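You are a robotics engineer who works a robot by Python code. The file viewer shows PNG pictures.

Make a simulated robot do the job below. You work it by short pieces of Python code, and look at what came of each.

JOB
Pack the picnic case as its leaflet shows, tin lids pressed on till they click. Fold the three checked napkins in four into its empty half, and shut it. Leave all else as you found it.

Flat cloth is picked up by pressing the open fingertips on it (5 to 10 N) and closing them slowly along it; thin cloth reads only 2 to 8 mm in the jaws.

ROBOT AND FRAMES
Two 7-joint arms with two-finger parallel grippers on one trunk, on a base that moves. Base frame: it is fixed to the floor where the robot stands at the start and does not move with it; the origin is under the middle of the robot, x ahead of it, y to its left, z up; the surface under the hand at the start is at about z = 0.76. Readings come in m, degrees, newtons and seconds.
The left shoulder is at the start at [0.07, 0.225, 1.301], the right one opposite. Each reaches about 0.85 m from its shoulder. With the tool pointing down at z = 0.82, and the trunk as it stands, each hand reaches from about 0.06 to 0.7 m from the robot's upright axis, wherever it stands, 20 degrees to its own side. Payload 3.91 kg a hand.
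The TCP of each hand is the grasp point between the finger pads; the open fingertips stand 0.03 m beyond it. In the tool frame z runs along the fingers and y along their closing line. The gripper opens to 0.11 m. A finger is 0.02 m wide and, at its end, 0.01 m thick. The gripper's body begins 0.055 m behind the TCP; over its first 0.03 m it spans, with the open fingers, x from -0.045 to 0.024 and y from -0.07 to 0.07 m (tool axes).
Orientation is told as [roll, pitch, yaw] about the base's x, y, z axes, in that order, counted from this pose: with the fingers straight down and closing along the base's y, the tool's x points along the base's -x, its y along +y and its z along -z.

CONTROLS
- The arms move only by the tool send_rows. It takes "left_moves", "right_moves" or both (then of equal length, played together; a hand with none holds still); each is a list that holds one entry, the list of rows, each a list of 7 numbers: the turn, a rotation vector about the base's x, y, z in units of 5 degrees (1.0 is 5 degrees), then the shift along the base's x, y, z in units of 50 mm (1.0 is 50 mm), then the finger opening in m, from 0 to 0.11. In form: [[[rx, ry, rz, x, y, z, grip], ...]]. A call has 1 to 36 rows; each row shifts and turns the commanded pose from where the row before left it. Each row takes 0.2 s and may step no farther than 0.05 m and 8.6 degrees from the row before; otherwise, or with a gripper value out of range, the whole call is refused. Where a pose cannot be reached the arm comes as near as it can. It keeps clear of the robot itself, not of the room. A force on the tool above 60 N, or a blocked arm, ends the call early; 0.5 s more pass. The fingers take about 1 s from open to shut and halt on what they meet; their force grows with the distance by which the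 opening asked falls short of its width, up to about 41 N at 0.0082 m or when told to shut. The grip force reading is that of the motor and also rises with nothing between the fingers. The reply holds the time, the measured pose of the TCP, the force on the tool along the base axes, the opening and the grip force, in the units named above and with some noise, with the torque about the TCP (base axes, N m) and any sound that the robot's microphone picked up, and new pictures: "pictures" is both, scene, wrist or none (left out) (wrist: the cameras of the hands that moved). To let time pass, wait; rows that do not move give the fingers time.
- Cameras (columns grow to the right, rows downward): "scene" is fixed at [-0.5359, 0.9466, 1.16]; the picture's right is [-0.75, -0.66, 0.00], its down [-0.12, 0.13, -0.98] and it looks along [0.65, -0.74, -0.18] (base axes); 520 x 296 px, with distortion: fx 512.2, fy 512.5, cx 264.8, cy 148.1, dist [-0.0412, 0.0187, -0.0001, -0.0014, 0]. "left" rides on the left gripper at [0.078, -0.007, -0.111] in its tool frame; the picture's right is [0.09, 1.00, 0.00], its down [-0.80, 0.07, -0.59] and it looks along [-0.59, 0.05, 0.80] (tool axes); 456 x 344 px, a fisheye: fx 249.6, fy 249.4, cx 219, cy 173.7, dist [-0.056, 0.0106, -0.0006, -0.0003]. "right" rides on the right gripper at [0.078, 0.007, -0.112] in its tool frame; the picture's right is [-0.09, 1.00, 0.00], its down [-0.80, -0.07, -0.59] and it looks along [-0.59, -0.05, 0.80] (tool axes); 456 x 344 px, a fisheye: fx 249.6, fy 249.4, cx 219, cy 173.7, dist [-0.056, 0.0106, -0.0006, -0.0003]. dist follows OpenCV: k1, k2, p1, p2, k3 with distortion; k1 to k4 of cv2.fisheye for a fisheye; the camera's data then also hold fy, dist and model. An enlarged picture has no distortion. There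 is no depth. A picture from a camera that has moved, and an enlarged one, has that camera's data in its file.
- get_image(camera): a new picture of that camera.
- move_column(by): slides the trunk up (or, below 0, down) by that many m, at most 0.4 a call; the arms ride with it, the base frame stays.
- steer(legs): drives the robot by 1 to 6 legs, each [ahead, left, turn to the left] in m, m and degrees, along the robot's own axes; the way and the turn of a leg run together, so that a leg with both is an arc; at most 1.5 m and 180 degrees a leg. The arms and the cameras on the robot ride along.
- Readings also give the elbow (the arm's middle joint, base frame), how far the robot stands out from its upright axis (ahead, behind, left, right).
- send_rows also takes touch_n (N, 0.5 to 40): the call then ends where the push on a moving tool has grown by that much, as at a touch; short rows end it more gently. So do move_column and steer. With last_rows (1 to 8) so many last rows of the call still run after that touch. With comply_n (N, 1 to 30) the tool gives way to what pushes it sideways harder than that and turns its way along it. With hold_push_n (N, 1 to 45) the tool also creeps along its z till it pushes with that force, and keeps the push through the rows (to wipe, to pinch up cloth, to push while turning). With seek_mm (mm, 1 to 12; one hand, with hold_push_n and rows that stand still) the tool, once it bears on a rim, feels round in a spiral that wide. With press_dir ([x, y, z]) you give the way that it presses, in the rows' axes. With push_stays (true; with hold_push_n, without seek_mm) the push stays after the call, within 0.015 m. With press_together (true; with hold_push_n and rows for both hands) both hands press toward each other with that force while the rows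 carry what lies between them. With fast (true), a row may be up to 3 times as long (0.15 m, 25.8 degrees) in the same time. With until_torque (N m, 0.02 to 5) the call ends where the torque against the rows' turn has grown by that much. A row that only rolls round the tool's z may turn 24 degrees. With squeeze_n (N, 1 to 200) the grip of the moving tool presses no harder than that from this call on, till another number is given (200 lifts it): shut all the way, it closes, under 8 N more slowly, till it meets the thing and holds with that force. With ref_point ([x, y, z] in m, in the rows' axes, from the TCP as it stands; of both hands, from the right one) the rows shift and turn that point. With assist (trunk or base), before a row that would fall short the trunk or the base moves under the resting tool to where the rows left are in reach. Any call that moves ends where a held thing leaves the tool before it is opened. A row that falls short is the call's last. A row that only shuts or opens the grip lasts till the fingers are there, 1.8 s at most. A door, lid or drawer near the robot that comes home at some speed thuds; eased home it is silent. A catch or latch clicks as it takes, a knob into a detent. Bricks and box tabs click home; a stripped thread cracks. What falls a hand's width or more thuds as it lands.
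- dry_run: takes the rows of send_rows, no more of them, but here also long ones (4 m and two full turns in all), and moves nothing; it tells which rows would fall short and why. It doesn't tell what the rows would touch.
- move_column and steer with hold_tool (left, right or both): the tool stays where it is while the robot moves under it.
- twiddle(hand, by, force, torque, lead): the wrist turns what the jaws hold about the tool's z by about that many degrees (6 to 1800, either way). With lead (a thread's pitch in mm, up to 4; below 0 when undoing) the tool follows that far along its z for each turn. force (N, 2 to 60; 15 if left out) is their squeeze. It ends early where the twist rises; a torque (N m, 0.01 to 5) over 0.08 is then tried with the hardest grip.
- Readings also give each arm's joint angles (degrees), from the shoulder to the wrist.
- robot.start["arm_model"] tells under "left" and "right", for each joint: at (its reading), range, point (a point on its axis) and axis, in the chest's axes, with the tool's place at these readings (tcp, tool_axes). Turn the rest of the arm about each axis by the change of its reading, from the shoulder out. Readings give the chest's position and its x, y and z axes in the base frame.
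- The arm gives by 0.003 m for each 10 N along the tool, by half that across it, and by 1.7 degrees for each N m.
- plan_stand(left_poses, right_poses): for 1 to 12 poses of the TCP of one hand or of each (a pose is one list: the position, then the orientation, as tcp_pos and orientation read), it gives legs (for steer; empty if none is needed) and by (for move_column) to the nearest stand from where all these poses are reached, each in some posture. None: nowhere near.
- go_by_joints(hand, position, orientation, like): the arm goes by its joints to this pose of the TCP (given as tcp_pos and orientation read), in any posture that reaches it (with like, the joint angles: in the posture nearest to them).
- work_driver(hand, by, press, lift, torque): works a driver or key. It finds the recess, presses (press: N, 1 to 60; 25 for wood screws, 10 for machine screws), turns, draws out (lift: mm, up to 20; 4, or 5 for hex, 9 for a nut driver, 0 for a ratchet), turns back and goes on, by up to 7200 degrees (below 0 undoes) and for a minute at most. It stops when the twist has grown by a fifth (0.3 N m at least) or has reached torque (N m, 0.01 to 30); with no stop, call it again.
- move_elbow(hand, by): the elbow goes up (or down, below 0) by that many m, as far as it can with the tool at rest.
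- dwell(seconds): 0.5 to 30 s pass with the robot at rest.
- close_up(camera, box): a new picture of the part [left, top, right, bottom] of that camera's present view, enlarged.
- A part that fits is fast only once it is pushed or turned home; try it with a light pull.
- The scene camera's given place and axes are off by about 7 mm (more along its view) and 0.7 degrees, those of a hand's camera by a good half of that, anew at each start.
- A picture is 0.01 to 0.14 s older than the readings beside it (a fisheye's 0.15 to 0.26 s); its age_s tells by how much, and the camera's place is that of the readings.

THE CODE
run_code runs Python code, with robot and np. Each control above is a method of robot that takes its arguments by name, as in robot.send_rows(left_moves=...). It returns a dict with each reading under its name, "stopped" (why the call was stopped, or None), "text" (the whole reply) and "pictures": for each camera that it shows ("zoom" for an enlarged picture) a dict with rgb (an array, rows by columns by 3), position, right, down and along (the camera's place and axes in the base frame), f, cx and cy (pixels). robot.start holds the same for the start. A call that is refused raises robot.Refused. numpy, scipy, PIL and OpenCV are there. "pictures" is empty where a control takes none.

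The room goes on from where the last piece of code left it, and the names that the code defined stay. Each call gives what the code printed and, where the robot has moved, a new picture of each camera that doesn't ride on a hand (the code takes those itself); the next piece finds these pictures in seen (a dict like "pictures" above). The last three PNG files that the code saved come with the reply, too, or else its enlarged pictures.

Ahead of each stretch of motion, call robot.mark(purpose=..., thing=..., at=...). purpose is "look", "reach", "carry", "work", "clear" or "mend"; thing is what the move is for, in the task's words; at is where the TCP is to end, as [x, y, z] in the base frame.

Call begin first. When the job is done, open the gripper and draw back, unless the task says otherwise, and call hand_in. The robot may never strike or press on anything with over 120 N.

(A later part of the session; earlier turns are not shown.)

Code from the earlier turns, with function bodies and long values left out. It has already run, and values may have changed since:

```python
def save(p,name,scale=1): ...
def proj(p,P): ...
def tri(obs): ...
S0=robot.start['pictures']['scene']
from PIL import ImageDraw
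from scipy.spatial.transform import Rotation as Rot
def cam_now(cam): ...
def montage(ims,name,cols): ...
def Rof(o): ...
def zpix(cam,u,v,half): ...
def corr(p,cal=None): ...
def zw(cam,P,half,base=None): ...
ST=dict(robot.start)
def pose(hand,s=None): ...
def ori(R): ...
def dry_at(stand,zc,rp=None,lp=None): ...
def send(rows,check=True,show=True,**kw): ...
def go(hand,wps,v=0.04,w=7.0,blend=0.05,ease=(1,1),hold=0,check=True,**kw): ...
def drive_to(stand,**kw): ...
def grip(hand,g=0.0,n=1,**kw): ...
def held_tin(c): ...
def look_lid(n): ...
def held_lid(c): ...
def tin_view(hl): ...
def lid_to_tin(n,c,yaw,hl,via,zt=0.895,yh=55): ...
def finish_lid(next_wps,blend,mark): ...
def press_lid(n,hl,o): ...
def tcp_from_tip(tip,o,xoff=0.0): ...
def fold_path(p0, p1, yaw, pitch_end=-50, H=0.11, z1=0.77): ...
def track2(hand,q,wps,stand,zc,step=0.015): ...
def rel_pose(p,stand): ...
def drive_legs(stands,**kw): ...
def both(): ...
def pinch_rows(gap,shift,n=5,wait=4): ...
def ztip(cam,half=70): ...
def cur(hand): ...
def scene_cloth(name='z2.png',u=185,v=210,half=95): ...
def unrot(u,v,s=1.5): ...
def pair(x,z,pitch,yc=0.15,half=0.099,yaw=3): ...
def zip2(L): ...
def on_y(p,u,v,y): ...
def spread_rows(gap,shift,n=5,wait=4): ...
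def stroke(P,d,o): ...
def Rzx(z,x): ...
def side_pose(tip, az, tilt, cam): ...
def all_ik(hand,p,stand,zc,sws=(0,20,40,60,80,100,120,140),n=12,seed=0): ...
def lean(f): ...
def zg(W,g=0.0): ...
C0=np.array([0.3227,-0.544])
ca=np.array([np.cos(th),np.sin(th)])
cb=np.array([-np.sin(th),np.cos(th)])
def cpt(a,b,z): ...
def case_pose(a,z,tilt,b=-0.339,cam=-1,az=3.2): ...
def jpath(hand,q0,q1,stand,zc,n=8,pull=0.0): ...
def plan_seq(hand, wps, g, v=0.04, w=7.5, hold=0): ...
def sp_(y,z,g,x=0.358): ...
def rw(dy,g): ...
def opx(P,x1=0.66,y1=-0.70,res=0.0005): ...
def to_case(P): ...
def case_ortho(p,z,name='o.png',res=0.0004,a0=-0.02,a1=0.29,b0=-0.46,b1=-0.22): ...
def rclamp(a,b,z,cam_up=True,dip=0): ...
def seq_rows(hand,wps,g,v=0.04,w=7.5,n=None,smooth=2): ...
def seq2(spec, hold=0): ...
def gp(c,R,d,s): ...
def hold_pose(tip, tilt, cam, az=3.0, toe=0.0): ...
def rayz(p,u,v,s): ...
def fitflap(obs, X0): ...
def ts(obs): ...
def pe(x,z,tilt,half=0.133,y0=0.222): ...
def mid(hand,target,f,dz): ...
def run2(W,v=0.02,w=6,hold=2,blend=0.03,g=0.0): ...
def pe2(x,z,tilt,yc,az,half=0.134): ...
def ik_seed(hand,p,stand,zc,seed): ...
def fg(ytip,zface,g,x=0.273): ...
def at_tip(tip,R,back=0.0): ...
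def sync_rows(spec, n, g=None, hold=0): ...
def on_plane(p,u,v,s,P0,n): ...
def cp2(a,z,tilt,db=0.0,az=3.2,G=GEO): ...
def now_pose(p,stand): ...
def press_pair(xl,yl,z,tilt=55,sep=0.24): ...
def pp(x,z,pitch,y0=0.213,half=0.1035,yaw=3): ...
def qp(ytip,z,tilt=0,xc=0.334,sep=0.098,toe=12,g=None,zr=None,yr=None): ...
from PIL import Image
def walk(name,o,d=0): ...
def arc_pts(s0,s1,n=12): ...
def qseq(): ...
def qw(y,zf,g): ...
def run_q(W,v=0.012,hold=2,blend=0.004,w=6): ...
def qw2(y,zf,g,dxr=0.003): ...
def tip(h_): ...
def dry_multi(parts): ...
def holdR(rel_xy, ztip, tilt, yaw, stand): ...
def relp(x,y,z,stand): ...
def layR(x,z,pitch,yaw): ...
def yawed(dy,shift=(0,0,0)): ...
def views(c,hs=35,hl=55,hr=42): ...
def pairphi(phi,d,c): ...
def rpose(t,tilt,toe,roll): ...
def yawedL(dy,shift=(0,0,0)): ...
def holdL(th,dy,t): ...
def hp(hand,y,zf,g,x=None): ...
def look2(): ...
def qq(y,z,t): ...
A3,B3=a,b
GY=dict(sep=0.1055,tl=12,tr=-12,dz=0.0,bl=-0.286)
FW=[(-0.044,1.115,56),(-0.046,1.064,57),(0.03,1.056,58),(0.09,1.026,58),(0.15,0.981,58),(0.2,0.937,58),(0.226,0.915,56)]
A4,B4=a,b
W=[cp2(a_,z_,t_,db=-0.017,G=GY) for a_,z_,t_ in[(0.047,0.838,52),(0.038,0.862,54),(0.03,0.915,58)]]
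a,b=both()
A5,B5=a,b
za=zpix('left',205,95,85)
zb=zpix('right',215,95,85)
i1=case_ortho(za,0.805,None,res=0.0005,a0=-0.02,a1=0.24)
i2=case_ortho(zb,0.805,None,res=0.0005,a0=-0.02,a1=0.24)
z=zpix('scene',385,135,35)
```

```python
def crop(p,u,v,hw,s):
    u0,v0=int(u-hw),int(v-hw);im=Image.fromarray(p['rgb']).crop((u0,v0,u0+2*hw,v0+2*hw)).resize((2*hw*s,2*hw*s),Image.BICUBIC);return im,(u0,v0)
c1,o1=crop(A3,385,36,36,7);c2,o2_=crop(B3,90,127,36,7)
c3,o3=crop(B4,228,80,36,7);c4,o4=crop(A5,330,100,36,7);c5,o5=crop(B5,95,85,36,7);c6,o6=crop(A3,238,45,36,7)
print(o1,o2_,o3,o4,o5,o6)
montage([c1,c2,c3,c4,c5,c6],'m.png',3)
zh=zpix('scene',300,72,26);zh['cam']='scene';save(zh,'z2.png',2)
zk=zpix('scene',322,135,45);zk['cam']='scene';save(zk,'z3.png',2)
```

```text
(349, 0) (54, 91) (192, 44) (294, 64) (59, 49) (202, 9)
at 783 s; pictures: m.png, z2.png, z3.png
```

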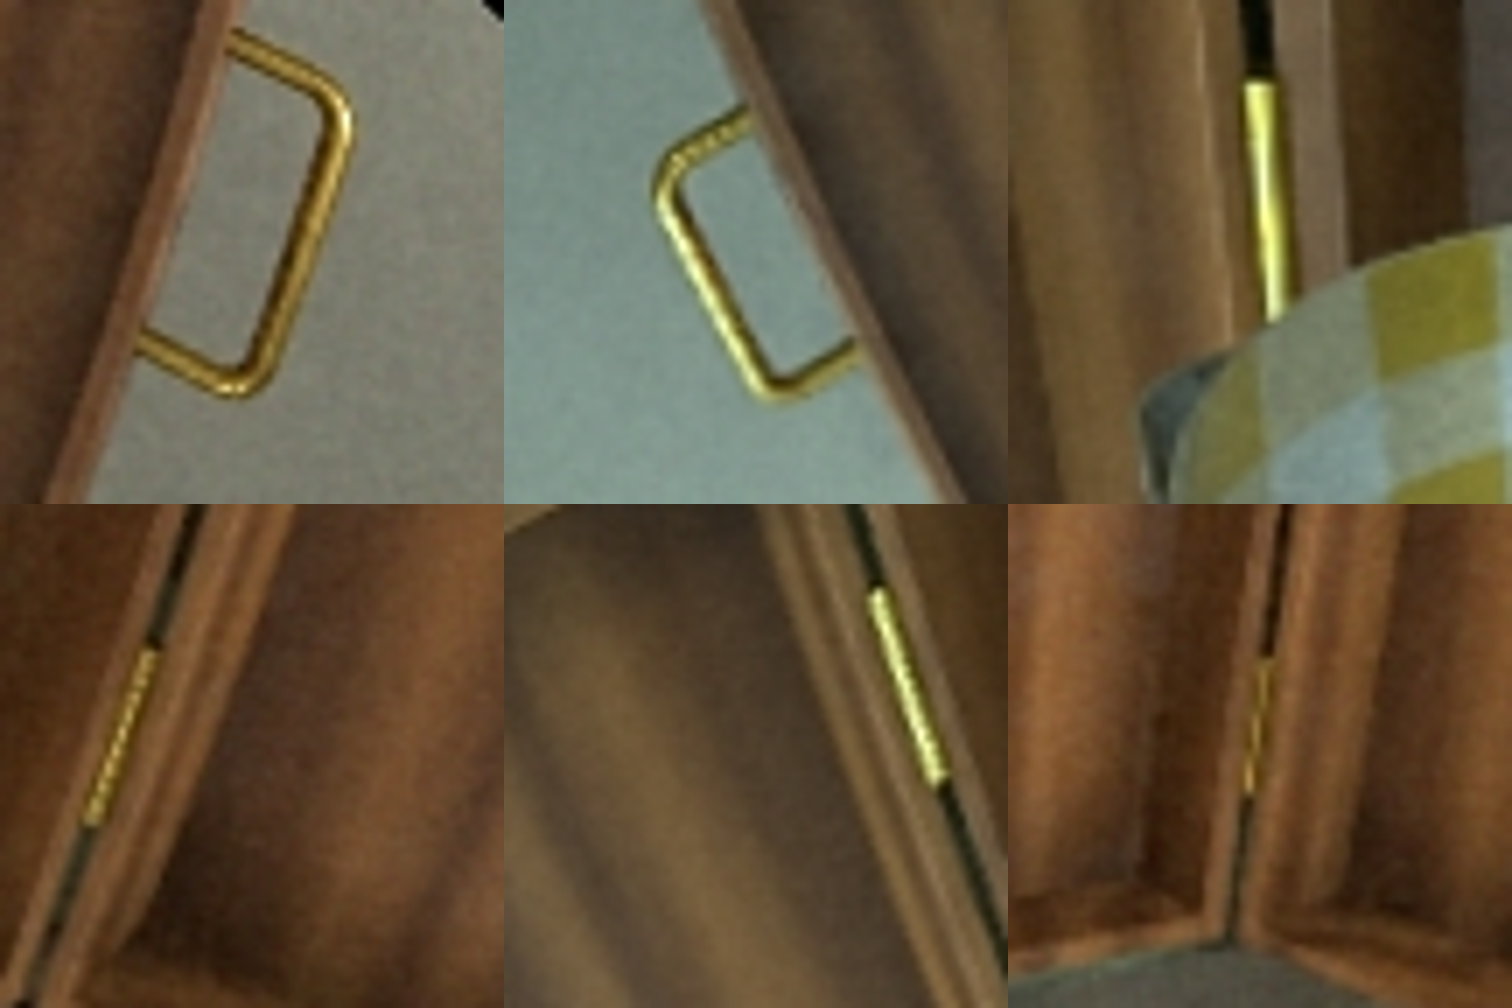

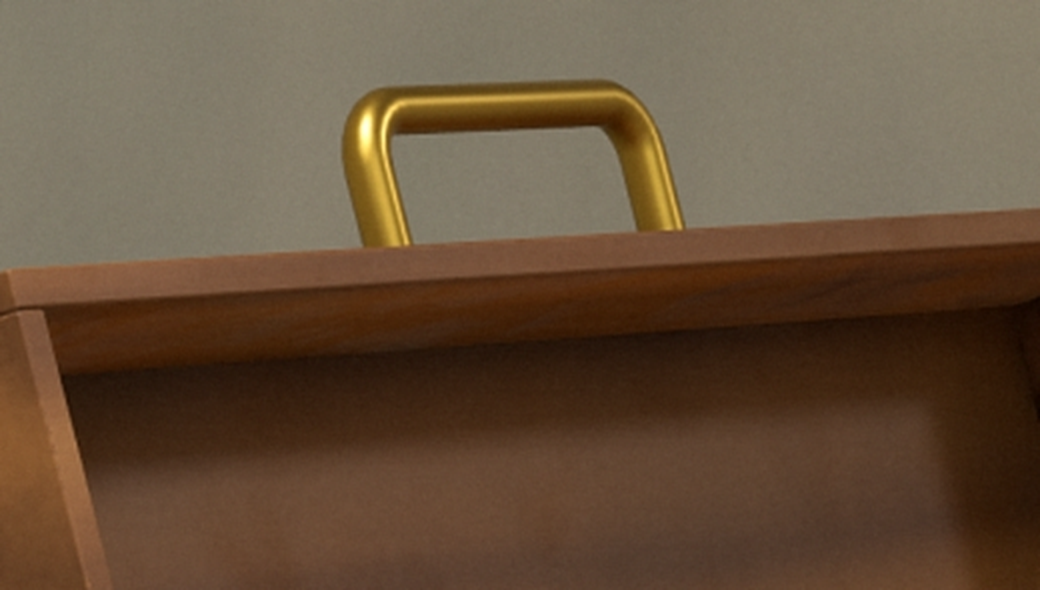

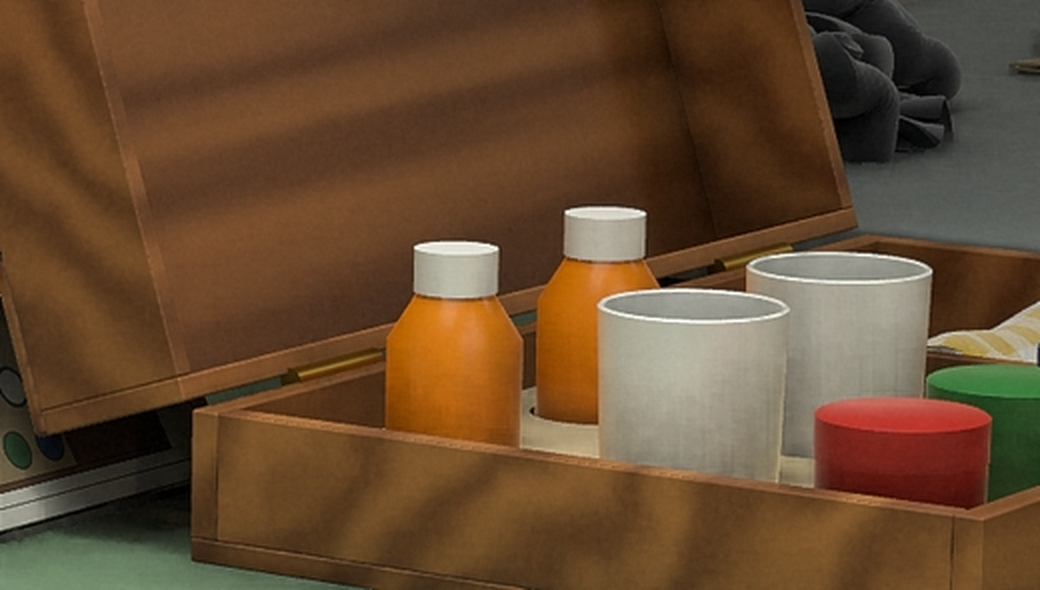

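```python
def cp_(p,o,u,v,s=7): return (corr(p),o[0]+(u+.5)/s-.5,o[1]+(v+.5)/s-.5)
def zz_(p,u,v,s=2): return (corr(p),(u+.5)/s-.5,(v+.5)/s-.5)
def tc(P): d=np.array(P[:2])-C0;return np.round([d@ca,d@cb,P[2]],4)
hl=tri([cp_(A3,o1,348,97),cp_(B3,o2_,264,403),zz_(zh,358,113)]);hr=tri([cp_(A3,o1,248,398),cp_(B3,o2_,153,172),zz_(zh,633,100)])
print('handle',tc(hl[0]),hl[1],tc(hr[0]),hr[1])
k1=tri([cp_(A5,o4,153,144),cp_(B5,o5,433,279),cp_(A3,o6,260,153),zz_(zk,722,262)]);k2=tri([cp_(A5,o4,90,321),cp_(B5,o5,373,86),cp_(B4,o3,252,80),cp_(A3,o6,241,289),zz_(zk,790,250)])
print('hinge',tc(k1[0]),k1[1],tc(k2[0]),k2[1])
# lid rim corners (front, right side) from A3/B3
print('rim right corner',tc(ts([(A3,1.75,592,211),(B3,1.75,908-798,66)])[0]))
```

```text
handle [ 0.4137 -0.1778  1.102 ] [0.002  0.0017 0.0007] [ 0.4127 -0.2778  1.1015] [0.0011 0.0006 0.0013]
hinge [ 0.2787 -0.3399  0.8135] [0.0014 0.0012 0.0008 0.0009] [ 0.2793 -0.3911  0.8123] [0.0013 0.001  0.001  0.0012 0.0002]
rim right corner [ 0.3781 -0.4546  1.0735]
at 783 s; pictures: none, as the robot has not moved
```

```python
HA,HZ,HR,HB=0.280,0.8125,0.3185,-0.228;TH0=65.3;TH1=175.9
def lidp(th,tilt,dr=0.0,back=0.0):
    t=np.radians(th);bar=np.array(cpt(HA+(HR+dr)*np.cos(t),HB,HZ+(HR+dr)*np.sin(t)))
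    p=hold_pose(bar,tilt,1,az=3.2);zt=Rof(p[3:])[:,2]
    return list(np.array(p[:3])+zt*(0.015-back))+p[3:]
def arc(t0,t1,n=8): return [lidp(TH0+(TH1-TH0)*f,t0+(t1-t0)*f) for f in np.linspace(0,1,n)]
zc=ST['chest position'][2]
for st in((-0.128,-0.913,2.5),(-0.08,-0.93,3),(-0.04,-0.94,3)):
  RR=hold_pose(relp(0.36,-0.27,0.97,st),58,-1,az=3)
  for t0,t1 in((40,40),(50,45),(55,55),(62,50)):
    lp=[lidp(TH0,t0,back=0.08)]+arc(t0,t1)+[lidp(TH1,t1,back=0.07)]
    d=dry_at(st,zc,[RR],lp);o=track2('left',np.array(ST['left_joint angles']),lp[:2],st,zc);o2__=track2('left',o[0],lp[1:],st,zc)
    print(st,t0,t1,d['text'][:110],np.round(o[0]),np.round(o2__[0]),o2__[1:])
```

```text
(-0.128, -0.913, 2.5) 40 40 left hand would fall short: row 2 (row 2: the arm is stretched; short by 0.024 m and 0.0 degrees; another post [ 76.  -8. -18.   3.   0. -30. -70.] [  59.   27. -146.  106.   67.  -73.  -15.] (176, 1, (1, np.int64(4)), -22)
(-0.128, -0.913, 2.5) 50 45 left hand would fall short: row 2 (row 2: the arm is stretched; short by 0.055 m and 0.0 degrees; another post [ 70.  -7. -12.  18.   0. -47. -76.] [ -4.  36. -66. 110.  51. -47. -64.] (37, 16, (1, np.int64(4)), -7)
(-0.128, -0.913, 2.5) 55 55 left hand would fall short: row 2, 3 (row 2: the arm is stretched; short by 0.081 m and 0.0 degrees; another p [ 71.  -7. -10.  18.   0. -52. -78.] [ -7.  34. -53. 114.  35. -60. -62.] (47, 12, (1, np.int64(4)), -8)
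(-0.128, -0.913, 2.5) 62 50 left hand would fall short: row 1, 2, 3 (row 1: the arm is stretched; short by 0.037 m and 1.0 degrees; anothe [ 80.  -8.  -7.   4.  -0. -53. -79.] [ -36.   -8.  -19.  114.   27.  -36. -109.] (60, 1, (1, np.int64(4)), -22)
(-0.08, -0.93, 3) 40 40 every row is in reach [ 55.  -2. -16.  41.   2. -47. -75.] [ -9.  40. -73. 111.  62. -35. -66.] (0, 20, (5, np.int64(4)), -2)
(-0.08, -0.93, 3) 50 45 every row is in reach [ 65.  -5. -12.  27.  -1. -52. -76.] [ -3.  43. -77. 114.  60. -45. -62.] (0, 19, (5, np.int64(4)), -5)
(-0.08, -0.93, 3) 55 55 left hand would fall short: row 2 (row 2: the arm is stretched; short by 0.008 m and 0.0 degrees; another post [ 77.  -7.  -9.   7.  -0. -49. -79.] [  55.  -22.   83.    3.   81.   24. -144.] (234, 1, (1, np.int64(4)), -22)
(-0.08, -0.93, 3) 62 50 left hand would fall short: row 2 (row 2: joint 4 at its end (1 is at the shoulder); short by 0.044 m and 0.0  [ 72.  -7.  -7.  18.   0. -61. -81.] [ -8.  42. -67. 117.  52. -50. -63.] (21, 11, (1, np.int64(4)), -7)
(-0.04, -0.94, 3) 40 40 every row is in reach [ 44.   1. -16.  60.   2. -54. -76.] [ -7.  44. -83. 113.  70. -33. -64.] (0, 13, (4, np.int64(4)), 1)
(-0.04, -0.94, 3) 50 45 every row is in reach [ 51.  -2. -12.  52.  -1. -63. -77.] [  4.  47. -92. 116.  71. -44. -61.] (0, 12, (5, np.int64(4)), -2)
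(-0.04, -0.94, 3) 55 55 every row is in reach [ 55.  -3. -10.  46.  -2. -66. -77.] [ -3.  49. -75. 122.  53. -56. -58.] (0, 13, (5, np.int64(4)), -3)
(-0.04, -0.94, 3) 62 50 every row is in reach [ 63.  -4.  -8.  35.  -2. -70. -78.] [  2.  49. -86. 119.  63. -50. -59.] (0, 12, (5, np.int64(4)), -4)
at 783 s; pictures: scene
```

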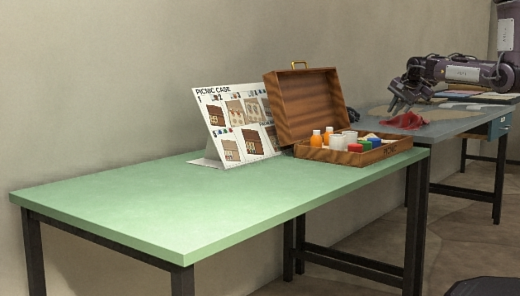

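```python
LS=(-0.065,-0.92,2.5)
robot.mark(purpose='reach',thing='picnic case, lid handle',at=[float(x) for x in lidp(TH0,48)[:3]])
RR=hold_pose(relp(0.37,-0.25,0.98,LS),52,-1,az=3)
tr_=now_pose(RR,LS);tl_=now_pose(lidp(TH0,48,back=0.075),LS)
rows=seq2({'right':([mid('right',tr_,0.4,0.015),tr_],0.04,0.04,7),'left':([mid('left',tl_,0.45,0.03),tl_],0.036,0.04,7)})
r=send(rows)
r=drive_to(LS)
bar=np.array(cpt(0.4132,HB,1.1018))
L6=cam_now('left');L6['cam']='left'
zl=zw('left',np.array([bar]),75,L6);zl['cam']='left'
im=Image.fromarray(zl['rgb']).resize((912,912),Image.LANCZOS);d=ImageDraw.Draw(im)
for b_ in(-0.178,-0.228,-0.278):
    u,v=(proj(corr(zl),np.array([cpt(0.4132,b_,1.1018)]))[0]+.5)*2;d.ellipse([u-4,v-4,u+4,v+4],outline=(255,0,0))
im.save('a.png')
```

```text
t=786.1 stop=None
  left: [0.6246, -0.7455, 1.1687] [41.6, 0.0, -86.7] F[0.0, -0.1, -0.2] T[-0.02, -0.05, -0.07] open 0.0356 gf 0.0 q[48, -1, -14, 66, -1, -73, -74]
  right: [0.2336, -1.1476, 1.0035] [-37.8, -0.4, 93.1] F[-2.9, 1.0, 1.5] T[0.07, 0.01, -0.26] open 0.0403 gf 0.0 q[-43, 9, 10, 138, -21, -55, -66] base [-0.1288, -0.9127, 2.5] zc 1.3754 ["left joints allow a turn about the tool's z of: [240.0, -90.0]", "right joints allow a turn about the tool's z of: [30.0, -160.0]", 'stops so far: 1']
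t=787.8 stop=None
  left: [0.69, -0.752, 1.1684] [41.6, 0.0, -86.6] F[1.4, -0.6, -1.0] T[0.16, -0.05, 0.04] open 0.0356 gf 0.2 q[48, -1, -15, 66, -1, -73, -74]
  right: [0.2993, -1.1546, 1.0035] [-37.6, -0.1, 93.2] F[0.0, -0.6, 1.7] T[0.1, 0.21, -0.23] open 0.0403 gf 0.0 q[-44, 9, 10, 138, -20, -55, -66] base [-0.0676, -0.9161, 2.7] zc 1.3754 ['stops so far: 1']
at 788 s; pictures: scene, a.png
```

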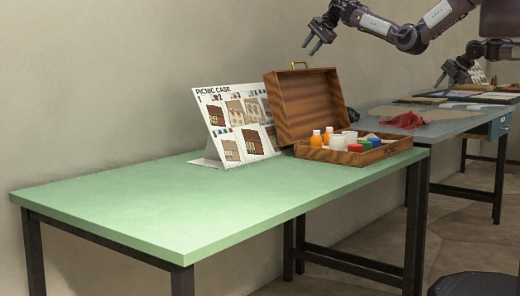

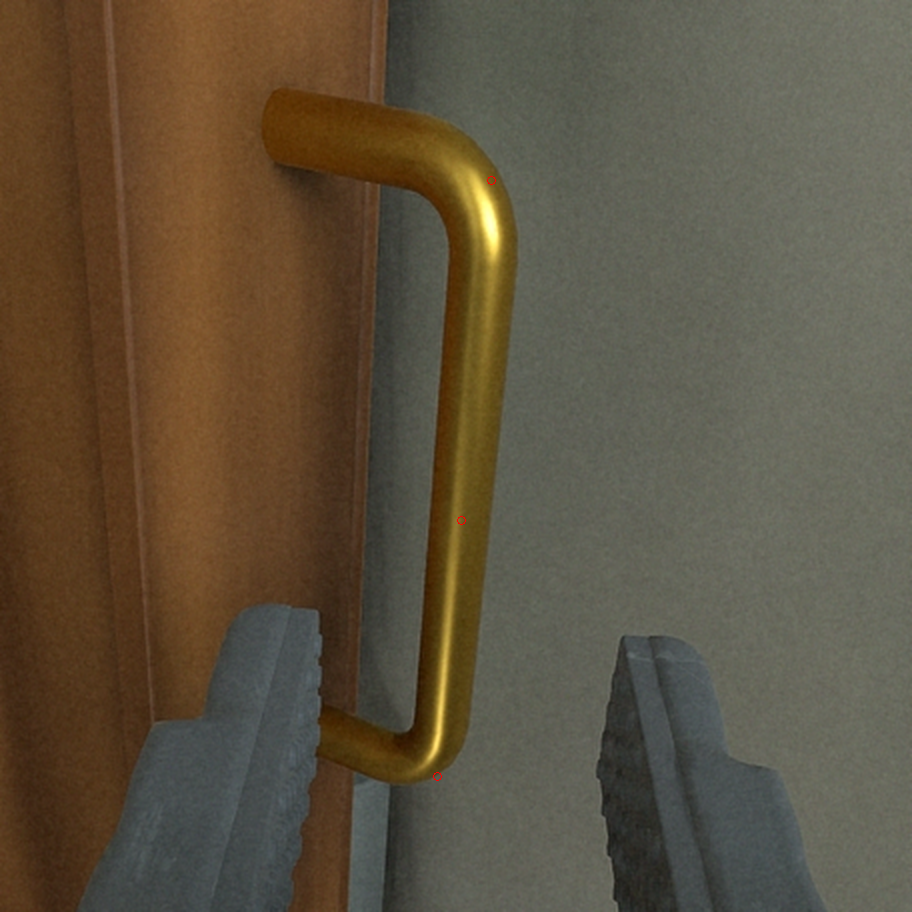

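```python
r=go('left',[lidp(TH0,48)+[0.033]],v=0.02,hold=1)
a=[Image.fromarray(ztip('left',80)['rgb'])]
r=grip('left',0.0,n=2,squeeze_n=18)
a+=[Image.fromarray(ztip('left',80)['rgb'])]
montage([i.resize((760,760)) for i in a],'m.png',2)
zh=zpix('scene',300,68,30);save(zh,'z2.png',2)
```

```text
t=789.8 stop=None
  left: [0.7365, -0.748, 1.1136] [42.2, 0.0, -86.5] F[0.0, 0.0, 0.0] T[-0.02, -0.18, 0.21] open 0.0328 gf 0.1 q[56, -2, -15, 43, -1, -57, -73]
  right: [0.2984, -1.1546, 1.0037] [-37.6, -0.1, 93.2] F[-1.0, 1.4, 1.3] T[-0.08, 0.12, -0.34] open 0.0403 gf 0.0 q[-43, 9, 10, 138, -20, -55, -66] base [-0.0678, -0.9161, 2.7] zc 1.3754 ["left joints allow a turn about the tool's z of: [230.0, -110.0]", 'stops so far: 1']
t=791.8 stop=None
  left: [0.7363, -0.7475, 1.1124] [41.9, 0.1, -87.2] F[-1.1, 0.8, 0.0] T[0.17, -0.04, -0.02] open 0.0096 gf 22.5 q[56, -2, -15, 43, -2, -57, -73]
  right: [0.2985, -1.1544, 1.0038] [-37.6, -0.1, 93.2] F[-1.0, 1.4, 1.3] T[-0.08, 0.13, -0.35] open 0.0403 gf 0.0 q[-43, 9, 10, 138, -20, -55, -66] base [-0.0678, -0.9161, 2.7] zc 1.3754 ["left joints allow a turn about the tool's z of: [230.0, -110.0]", 'stops so far: 1']
at 792 s; pictures: scene, m.png, z2.png
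```

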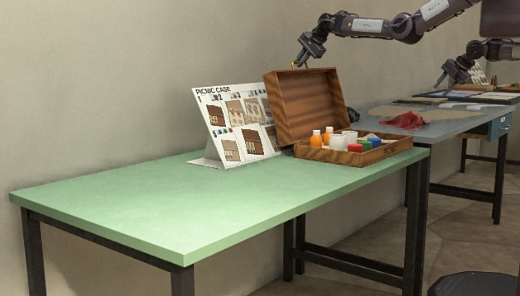

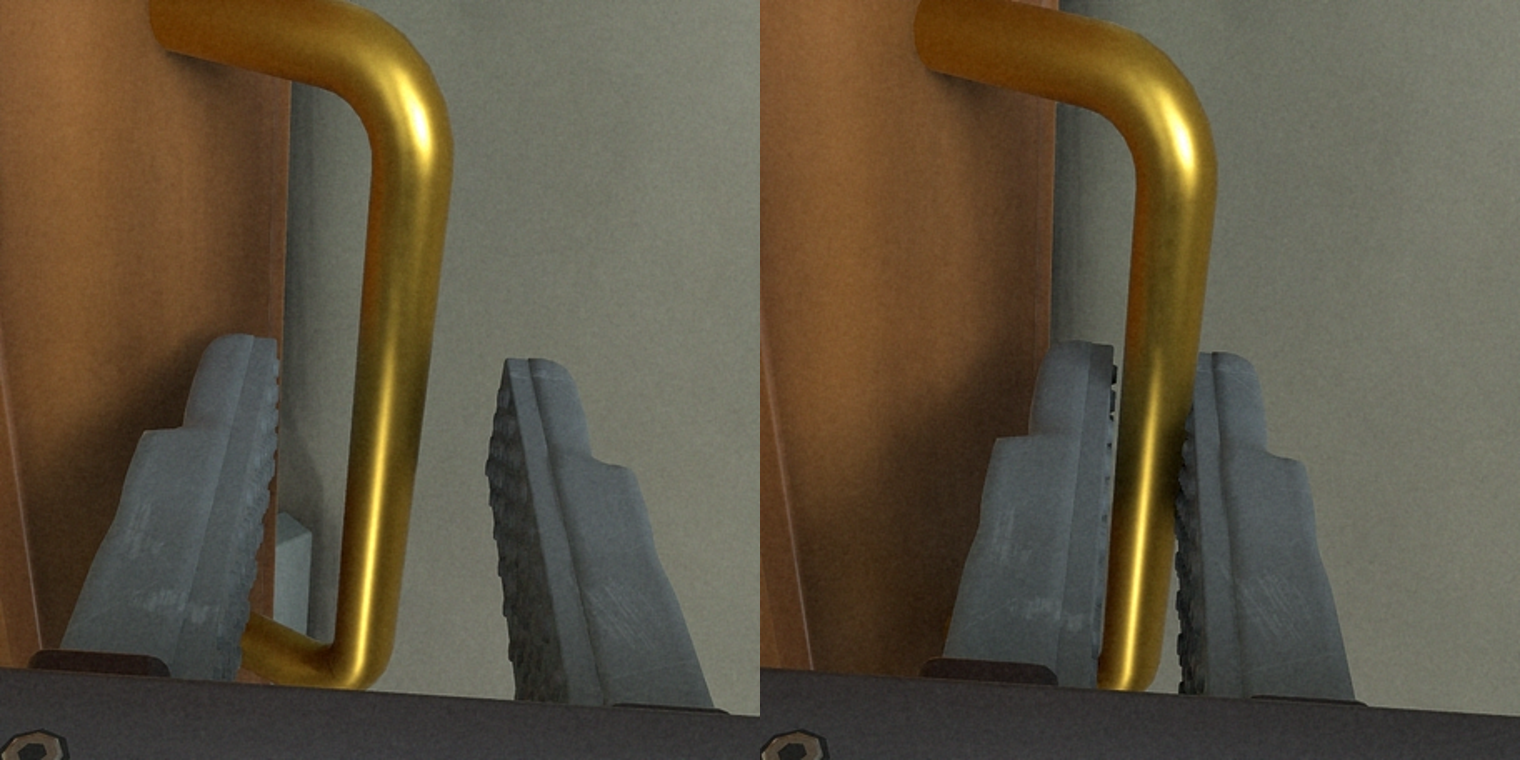

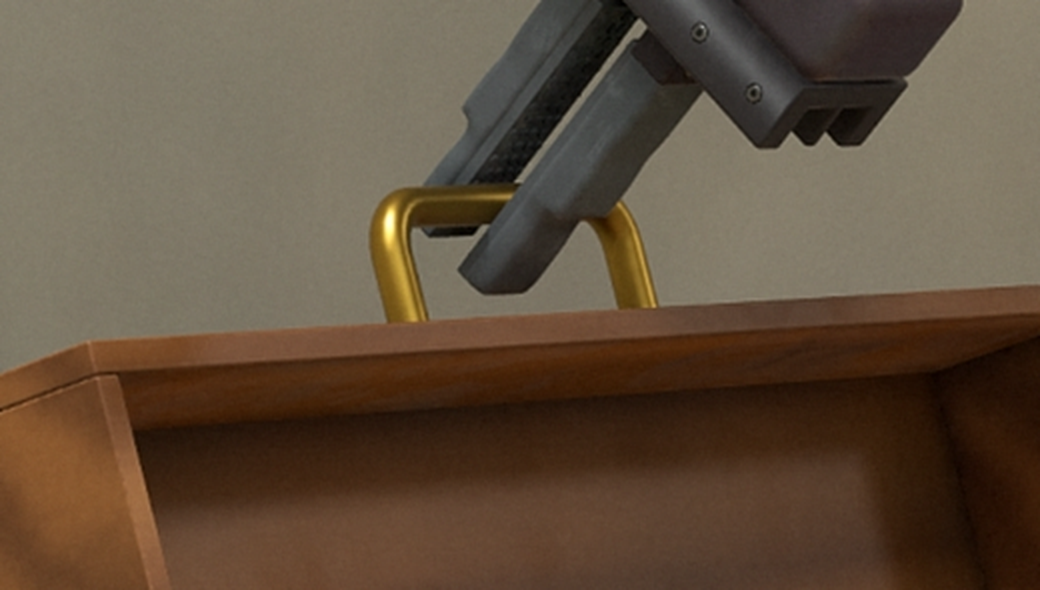

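```python
def tl_at(th): return 48+(40-48)*(th-TH0)/(TH1-TH0)
def arc_rows(th0,th1,step=4.0,hold=0,e0=True,e1=True):
    n=int(np.ceil(abs(th1-th0)/step))+2;sp=np.ones(n)
    if e0: sp[0]=.35;sp[1]=.75
    if e1: sp[-1]=.3;sp[-2]=.65
    ths=th0+np.r_[0,np.cumsum(sp)]/sp.sum()*(th1-th0);ps=[lidp(t,tl_at(t)) for t in ths]
    rows=[[float(x) for x in list(np.degrees(Rot.from_matrix(Rof(b[3:])@Rof(a[3:]).T).as_rotvec())/5)+list((np.array(b[:3])-a[:3])/0.05)+[0.0]] for a,b in zip(ps[:-1],ps[1:])]
    return rows+[[0,0,0,0,0,0,0.0]]*hold
print(robot.dry_run(left_moves=[arc_rows(TH0,TH1)])['text'])
robot.mark(purpose='work',thing='picnic case, shut the lid',at=[float(x) for x in lidp(TH1,40)[:3]])
r=send({'left':arc_rows(TH0,112,hold=2)})
print(ST.get('left_mean force'),r.get('heard'),np.round(lidp(112,tl_at(112)),4))
a=ztip('left',80);save(a,'a.png',1.6)
```

```text
every row is in reach
t=795.1 stop=None
  left: [0.4842, -0.7612, 1.1199] [45.2, -0.2, -86.9] F[3.9, -1.4, -5.9] T[0.37, -0.03, -0.01] open 0.0096 gf 22.8 q[12, 18, -25, 117, 3, -80, -62]
  right: [0.299, -1.1544, 1.0035] [-37.6, -0.1, 93.2] F[-2.6, -0.1, 1.8] T[0.11, 0.02, -0.11] open 0.0403 gf 0.1 q[-43, 9, 10, 138, -20, -55, -66] base [-0.0678, -0.9161, 2.7] zc 1.3754 ["left joints allow a turn about the tool's z of: [260.0, -150.0]", 'stops so far: 1']
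[4.24, -1.69, -6.47] None [  0.4852  -0.7633   1.1183  45.3779   0.     -86.8   ]
at 795 s; pictures: scene, a.png
```

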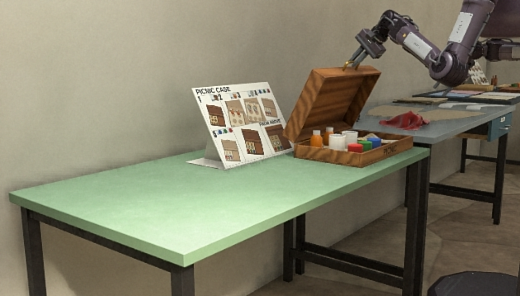

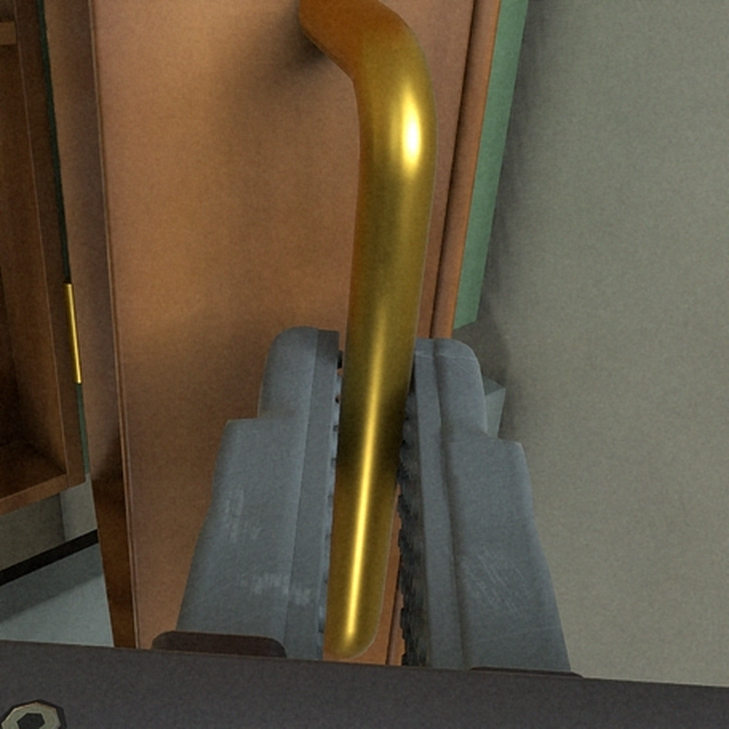

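```python
def arc_from_here(th0,th1,dr,step=4.0,hold=0):
    n=int(np.ceil(abs(th1-th0)/step))+2;sp=np.ones(n);sp[0]=.35;sp[1]=.75;sp[-1]=.3;sp[-2]=.65
    ths=th0+np.r_[0,np.cumsum(sp)]/sp.sum()*(th1-th0);P,R_=pose('left');off=P-np.array(lidp(th0,tl_at(th0),dr)[:3])
    ps=[]
    for k,t in enumerate(ths):
        p=lidp(t,tl_at(t),dr);w_=max(0,1-k/3);ps.append(list(np.array(p[:3])+off*w_+np.array([0,off[1],0])*(1-w_))+p[3:])
    rows=[[float(x) for x in list(np.degrees(Rot.from_matrix(Rof(b[3:])@Rof(a[3:]).T).as_rotvec())/5)+list((np.array(b[:3])-a[:3])/0.05)+[0.0]] for a,b in zip(ps[:-1],ps[1:])]
    return rows+[[0,0,0,0,0,0,0.0]]*hold
r=send({'left':arc_from_here(112,167,-0.001,step=3.8,hold=2)})
print(ST.get('left_mean force'),r.get('heard'),np.round(lidp(167,tl_at(167)),4))
a=cam_now('left');save(a,'a.png',2)
z=zpix('scene',355,140,70);save(z,'z2.png',2)
```

```text
t=799.1 stop=None
  left: [0.2927, -0.7713, 0.8934] [49.3, -0.3, -86.7] F[-1.7, 0.2, -0.9] T[-0.21, 0.1, 0.12] open 0.0096 gf 22.8 q[16, 43, -92, 109, 62, -49, -51]
  right: [0.2982, -1.1538, 1.0038] [-37.6, 0.0, 93.2] F[-0.8, 0.2, 2.9] T[0.04, 0.32, -0.19] open 0.0403 gf 0.1 q[-43, 9, 10, 138, -20, -56, -66] base [-0.0678, -0.9161, 2.7] zc 1.3753 ["left joints allow a turn about the tool's z of: [160.0, -270.0]", 'stops so far: 1']
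[-1.67, 0.1, -0.72] None [  0.2938  -0.774    0.8939  49.3562   0.     -86.8   ]
at 799 s; pictures: scene, a.png, z2.png
```

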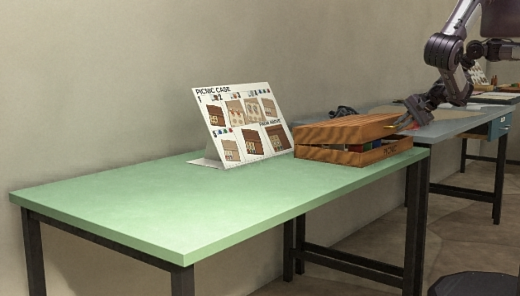

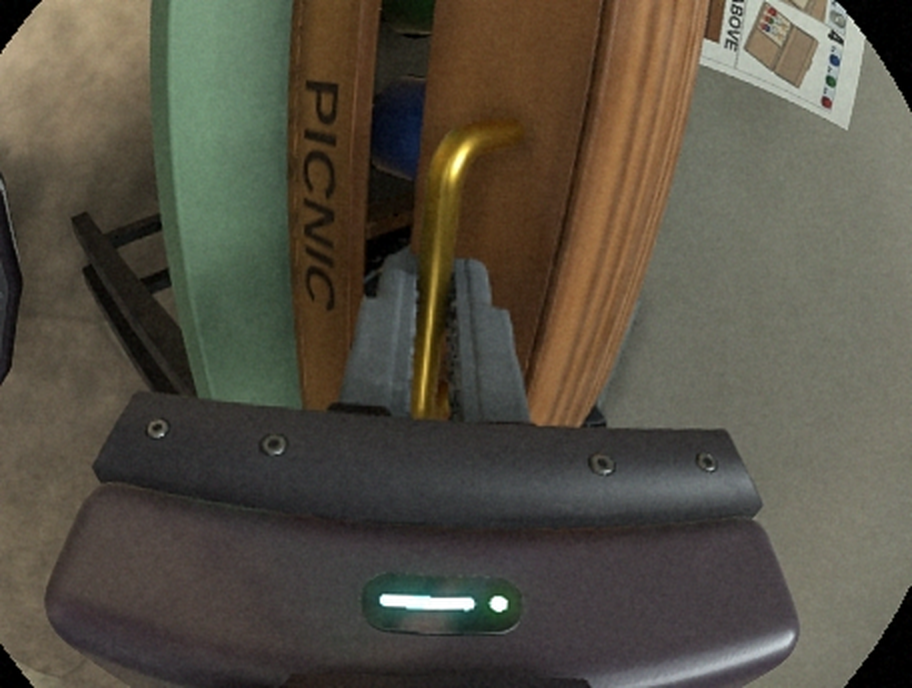

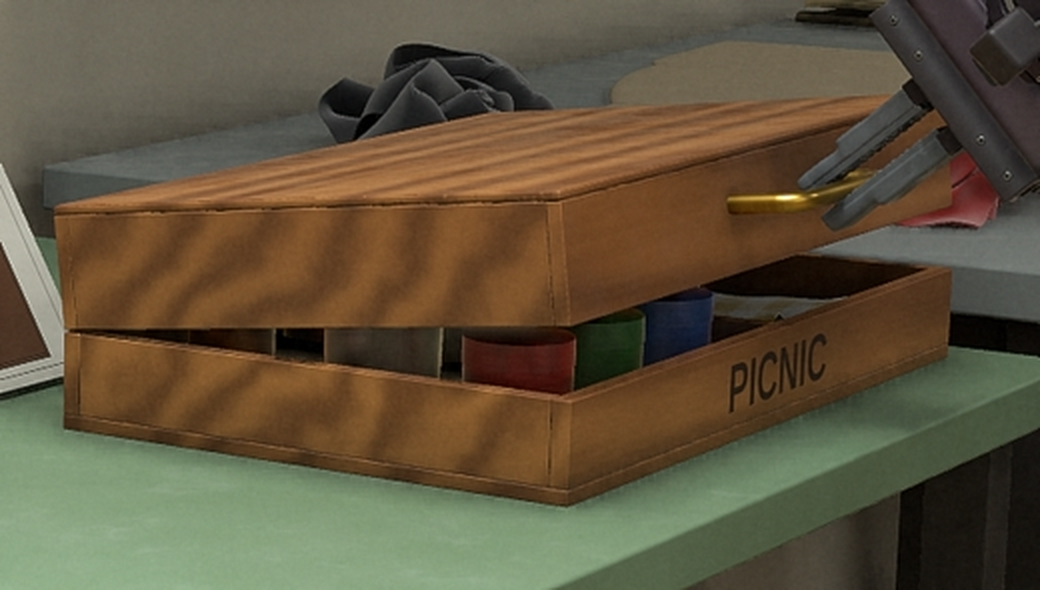

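```python
r=send({'left':arc_from_here(167,176.8,-0.001,step=0.9)},check=False,touch_n=7)
print(r['text'][:300]);print(r.get('heard'))
a=cam_now('left');save(a,'a.png',2)
z=zpix('scene',355,140,70);save(z,'z2.png',2)
```

```text
t=801.7 stop=stopped in row 11 (left hand): the force on the tool changed by as much as was asked; the commanded pose now lies on the row's line, as far along as the tool got
  left: [0.2867, -0.7716, 0.8553] [50.0, -0.5, -86.7] F[-1.2, -0.1, 1.7] T[0.18, -0.05, 0.18] open 0.0096 gf 23.8 q[14, 40, -93, 101, 59, -44, -46]
  right: [0.298, -1.1539, 1.0039] [-37.6, 0.0, 93.2] F[-0.2, 0.6, 2.4] T[-0.03, 0.34, -0.21] open 0.0403 gf 0.1 q[-43, 9, 10, 138, -20, -56, -66] base [-0.0678, -0.9161, 2.7] zc 1.3753 ["left joints allow a turn about the tool's z of: [160.0, -270.0]", 'stops so far: 1', "stopped in row 11 (left hand): the force on the tool changed by as much as was asked; the commanded pose now lies on the row's line, as far along as the tool got"]
clock: 801.7
left_tcp_pos: [0.2867, -0.7716, 0.8553]
left_orientation: [50.0, -0.5, -86.7]
left_wrist_force: [-1.2, -0.1, 1.7]
left_ft_torque: [0.18, -0.05, 0.18]
left_opening: 0.0096
left_grasp_force: 23.8
left_joint angles: [13.5, 40.2, -92.6, 100.6, 59.4, -44.2, -46.0]
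left_elbow: [0.038, -0.51, 
None
at 802 s; pictures: scene, a.png, z2.png
```

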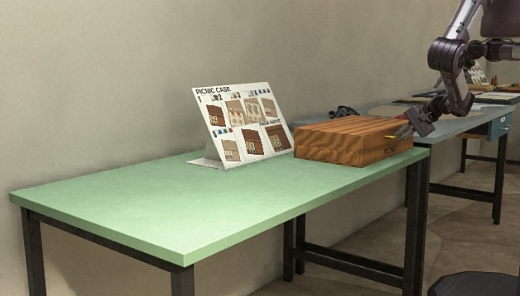

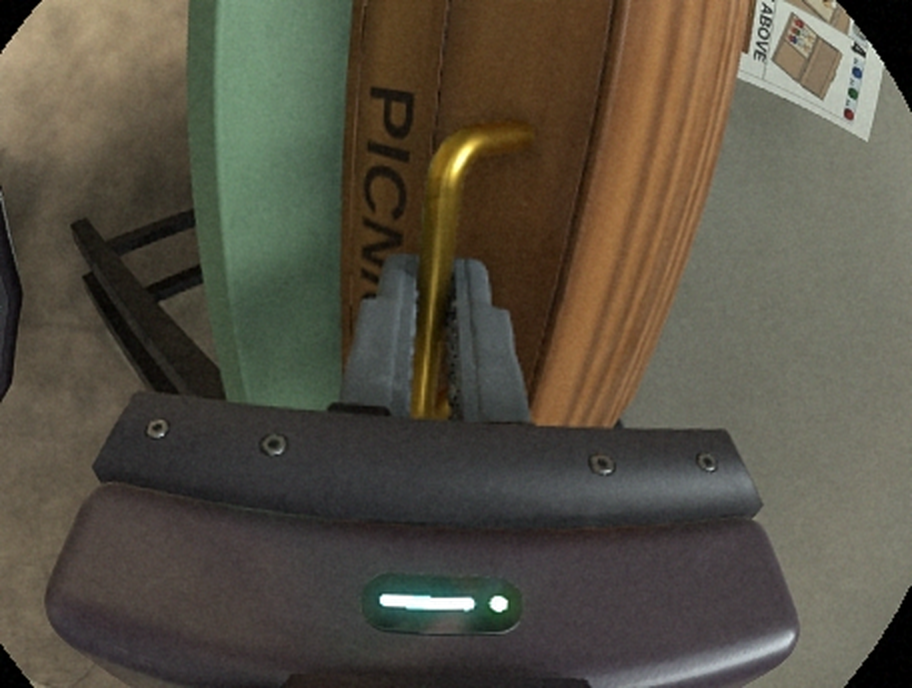

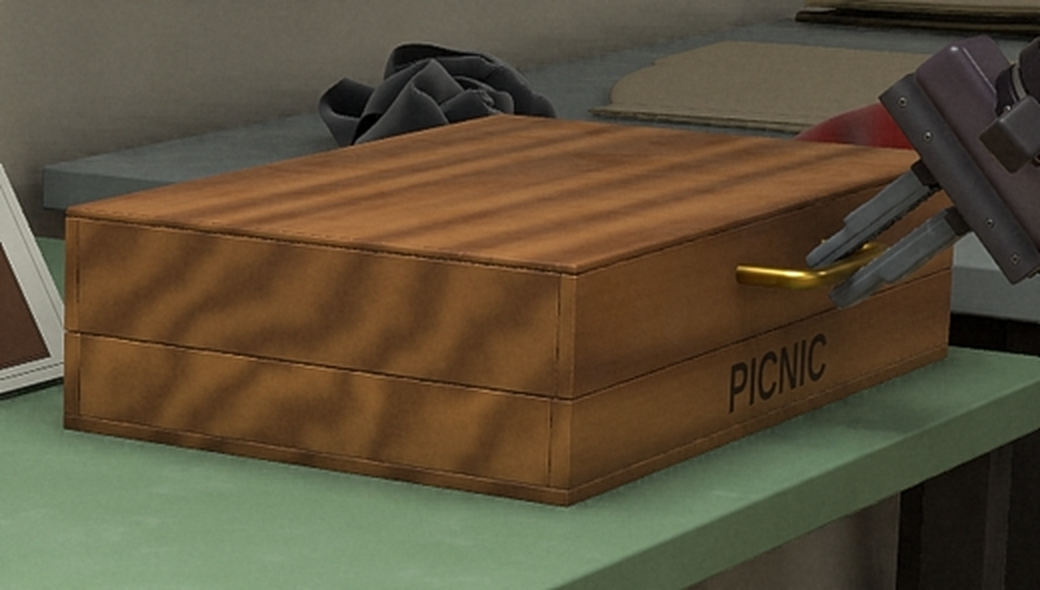

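```python
P,R_=pose('left');o_=list(ori(R_))
end=P-R_[:,2]*0.05+np.array([-0.005,0.04,0.085])
robot.mark(purpose='clear',thing='picnic case',at=[float(x) for x in end])
r=grip('left',0.028,n=2,squeeze_n=200)
r=go('left',[list(P-R_[:,2]*0.035)+o_+[0.028],list(end)+list(ori(Rof(hold_pose([0,0,0],50,1,az=3)[3:])))+[0.06]],v=0.022,blend=0.015,hold=1)
a,b=both()
Image.fromarray(np.hstack([a['rgb'],b['rgb']])).resize((1596,602),Image.LANCZOS).save('a.png')
z=zpix('scene',355,140,70);save(z,'z2.png',2)
s1=cam_now('scene');im=Image.new('RGB',(1040,1184));im.paste(Image.fromarray(S0['rgb']).resize((1040,592),Image.LANCZOS),(0,0));im.paste(Image.fromarray(s1['rgb']).resize((1040,592),Image.LANCZOS),(0,592));im.save('cmp.png')
```

```text
t=803.3 stop=None
  left: [0.2896, -0.7721, 0.8544] [49.9, 0.0, -86.6] F[1.5, -0.7, -1.3] T[0.0, -0.05, 0.0] open 0.0278 gf 0.0 q[14, 40, -92, 100, 59, -44, -46]
  right: [0.2982, -1.154, 1.0039] [-37.6, 0.0, 93.2] F[0.9, -1.4, 2.5] T[0.21, 0.55, -0.18] open 0.0403 gf 0.0 q[-43, 9, 10, 138, -20, -56, -66] base [-0.0678, -0.9161, 2.7] zc 1.3753 ["left joints allow a turn about the tool's z of: [160.0, -270.0]", 'stops so far: 1']
t=805.9 stop=None
  left: [0.2441, -0.7343, 0.9729] [39.9, -0.1, -87.1] F[-0.3, -1.6, -0.9] T[0.21, -0.14, 0.06] open 0.0606 gf 0.1 q[15, 59, -92, 133, 62, -60, -57]
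  right: [0.2982, -1.1537, 1.0039] [-37.6, 0.0, 93.2] F[0.7, -1.1, 0.6] T[0.13, 0.4, -0.11] open 0.0403 gf 0.1 q[-43, 9, 10, 138, -20, -56, -66] base [-0.0678, -0.9161, 2.7] zc 1.3755 ["left joints allow a turn about the tool's z of: [140.0, -280.0]", 'stops so far: 1']
at 806 s; pictures: scene, a.png, z2.png, cmp.png
```

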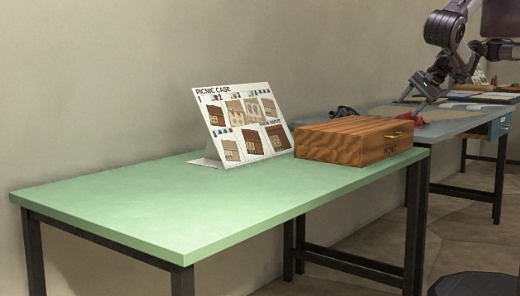

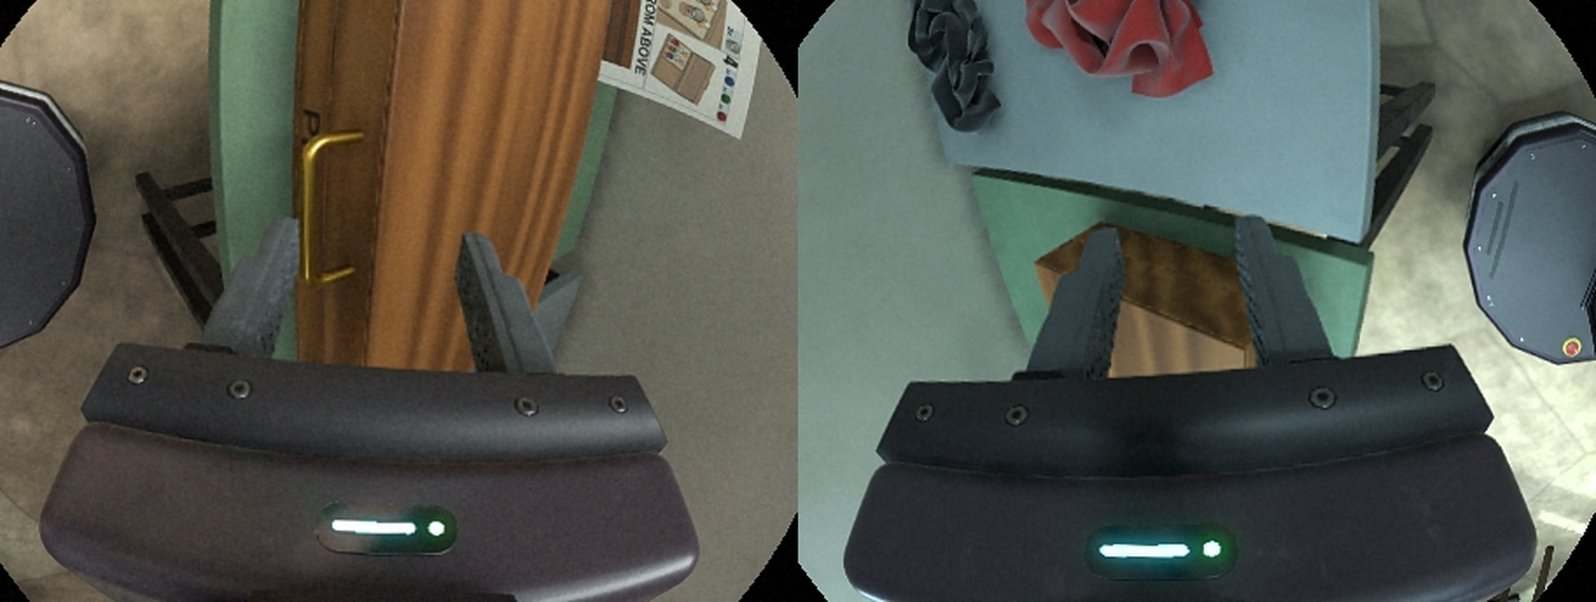

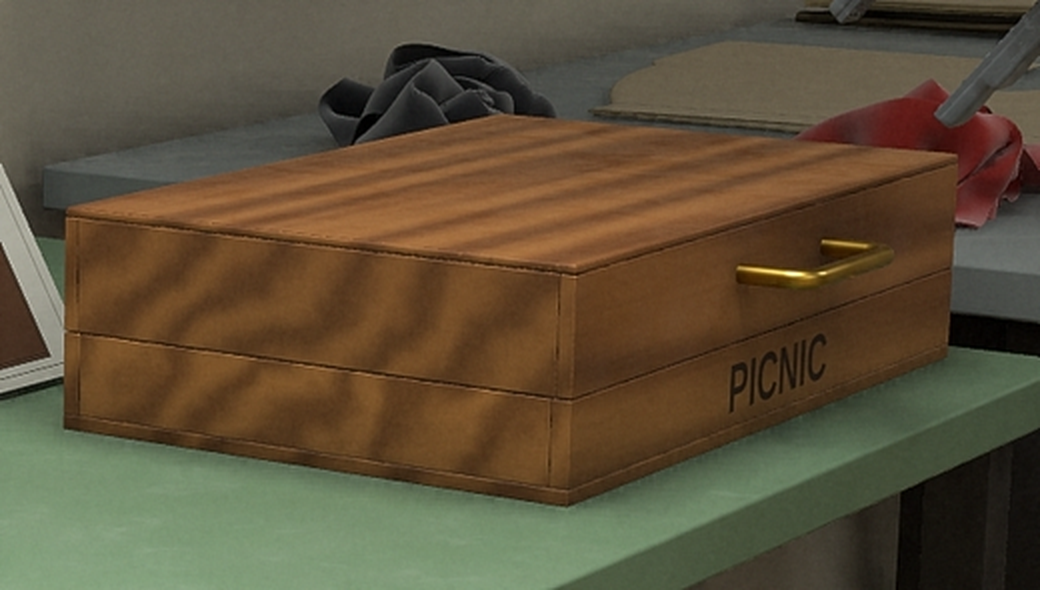

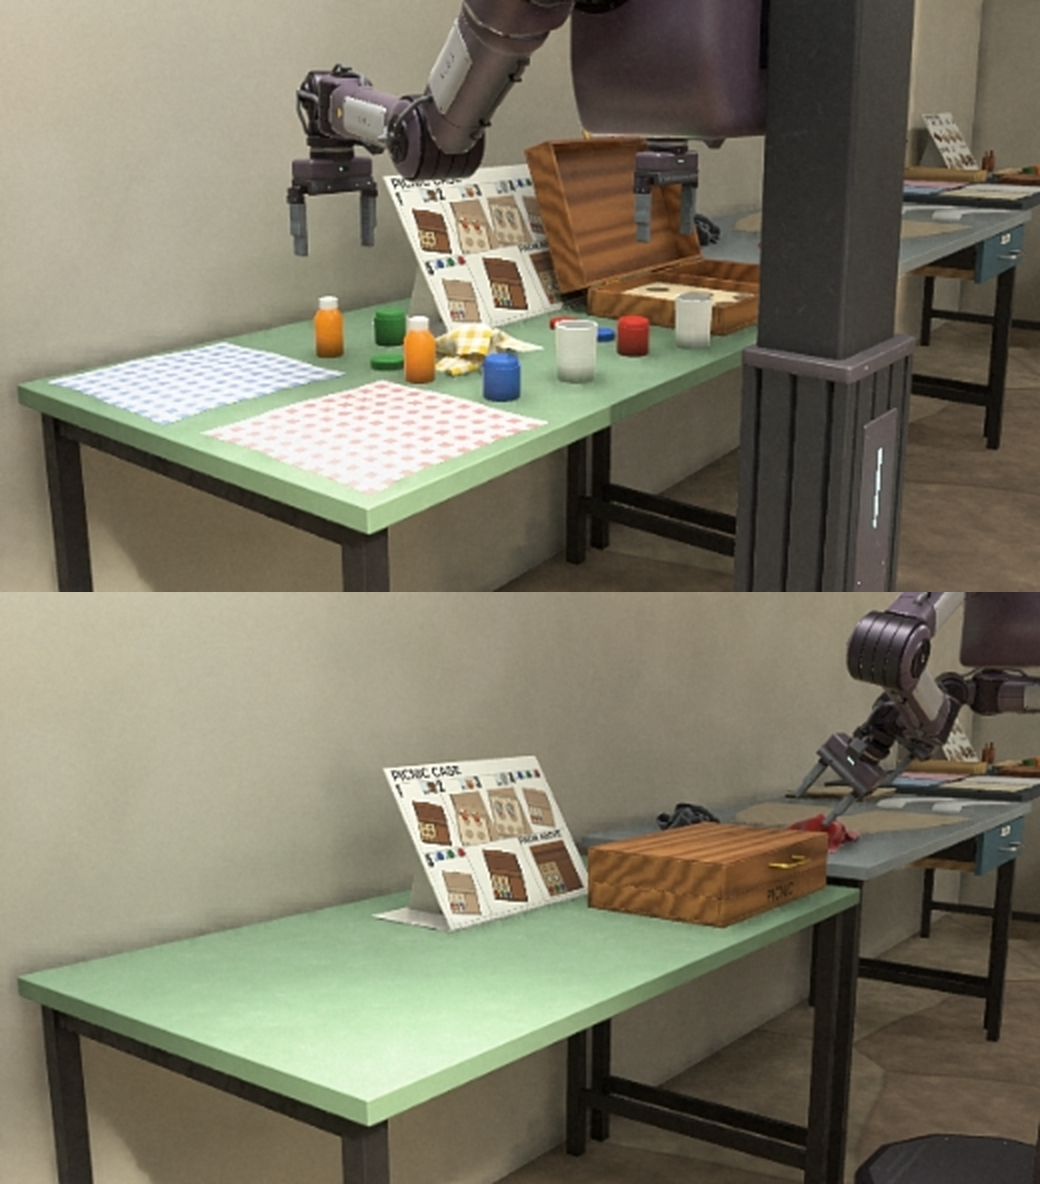

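```python
z=zpix('scene',262,138,42);save(z,'z2.png',2)
zb=zpix('right',215,160,75);save(zb,'a.png',2)
print(to_case(tip('left')), to_case(tip('right')), ST['left_opening'], ST['right_opening'])
```

```text
[-0.07  -0.186  0.95 ] [-0.04  -0.607  0.98 ] 0.0606 0.0403
at 806 s; pictures: z2.png, a.png
```

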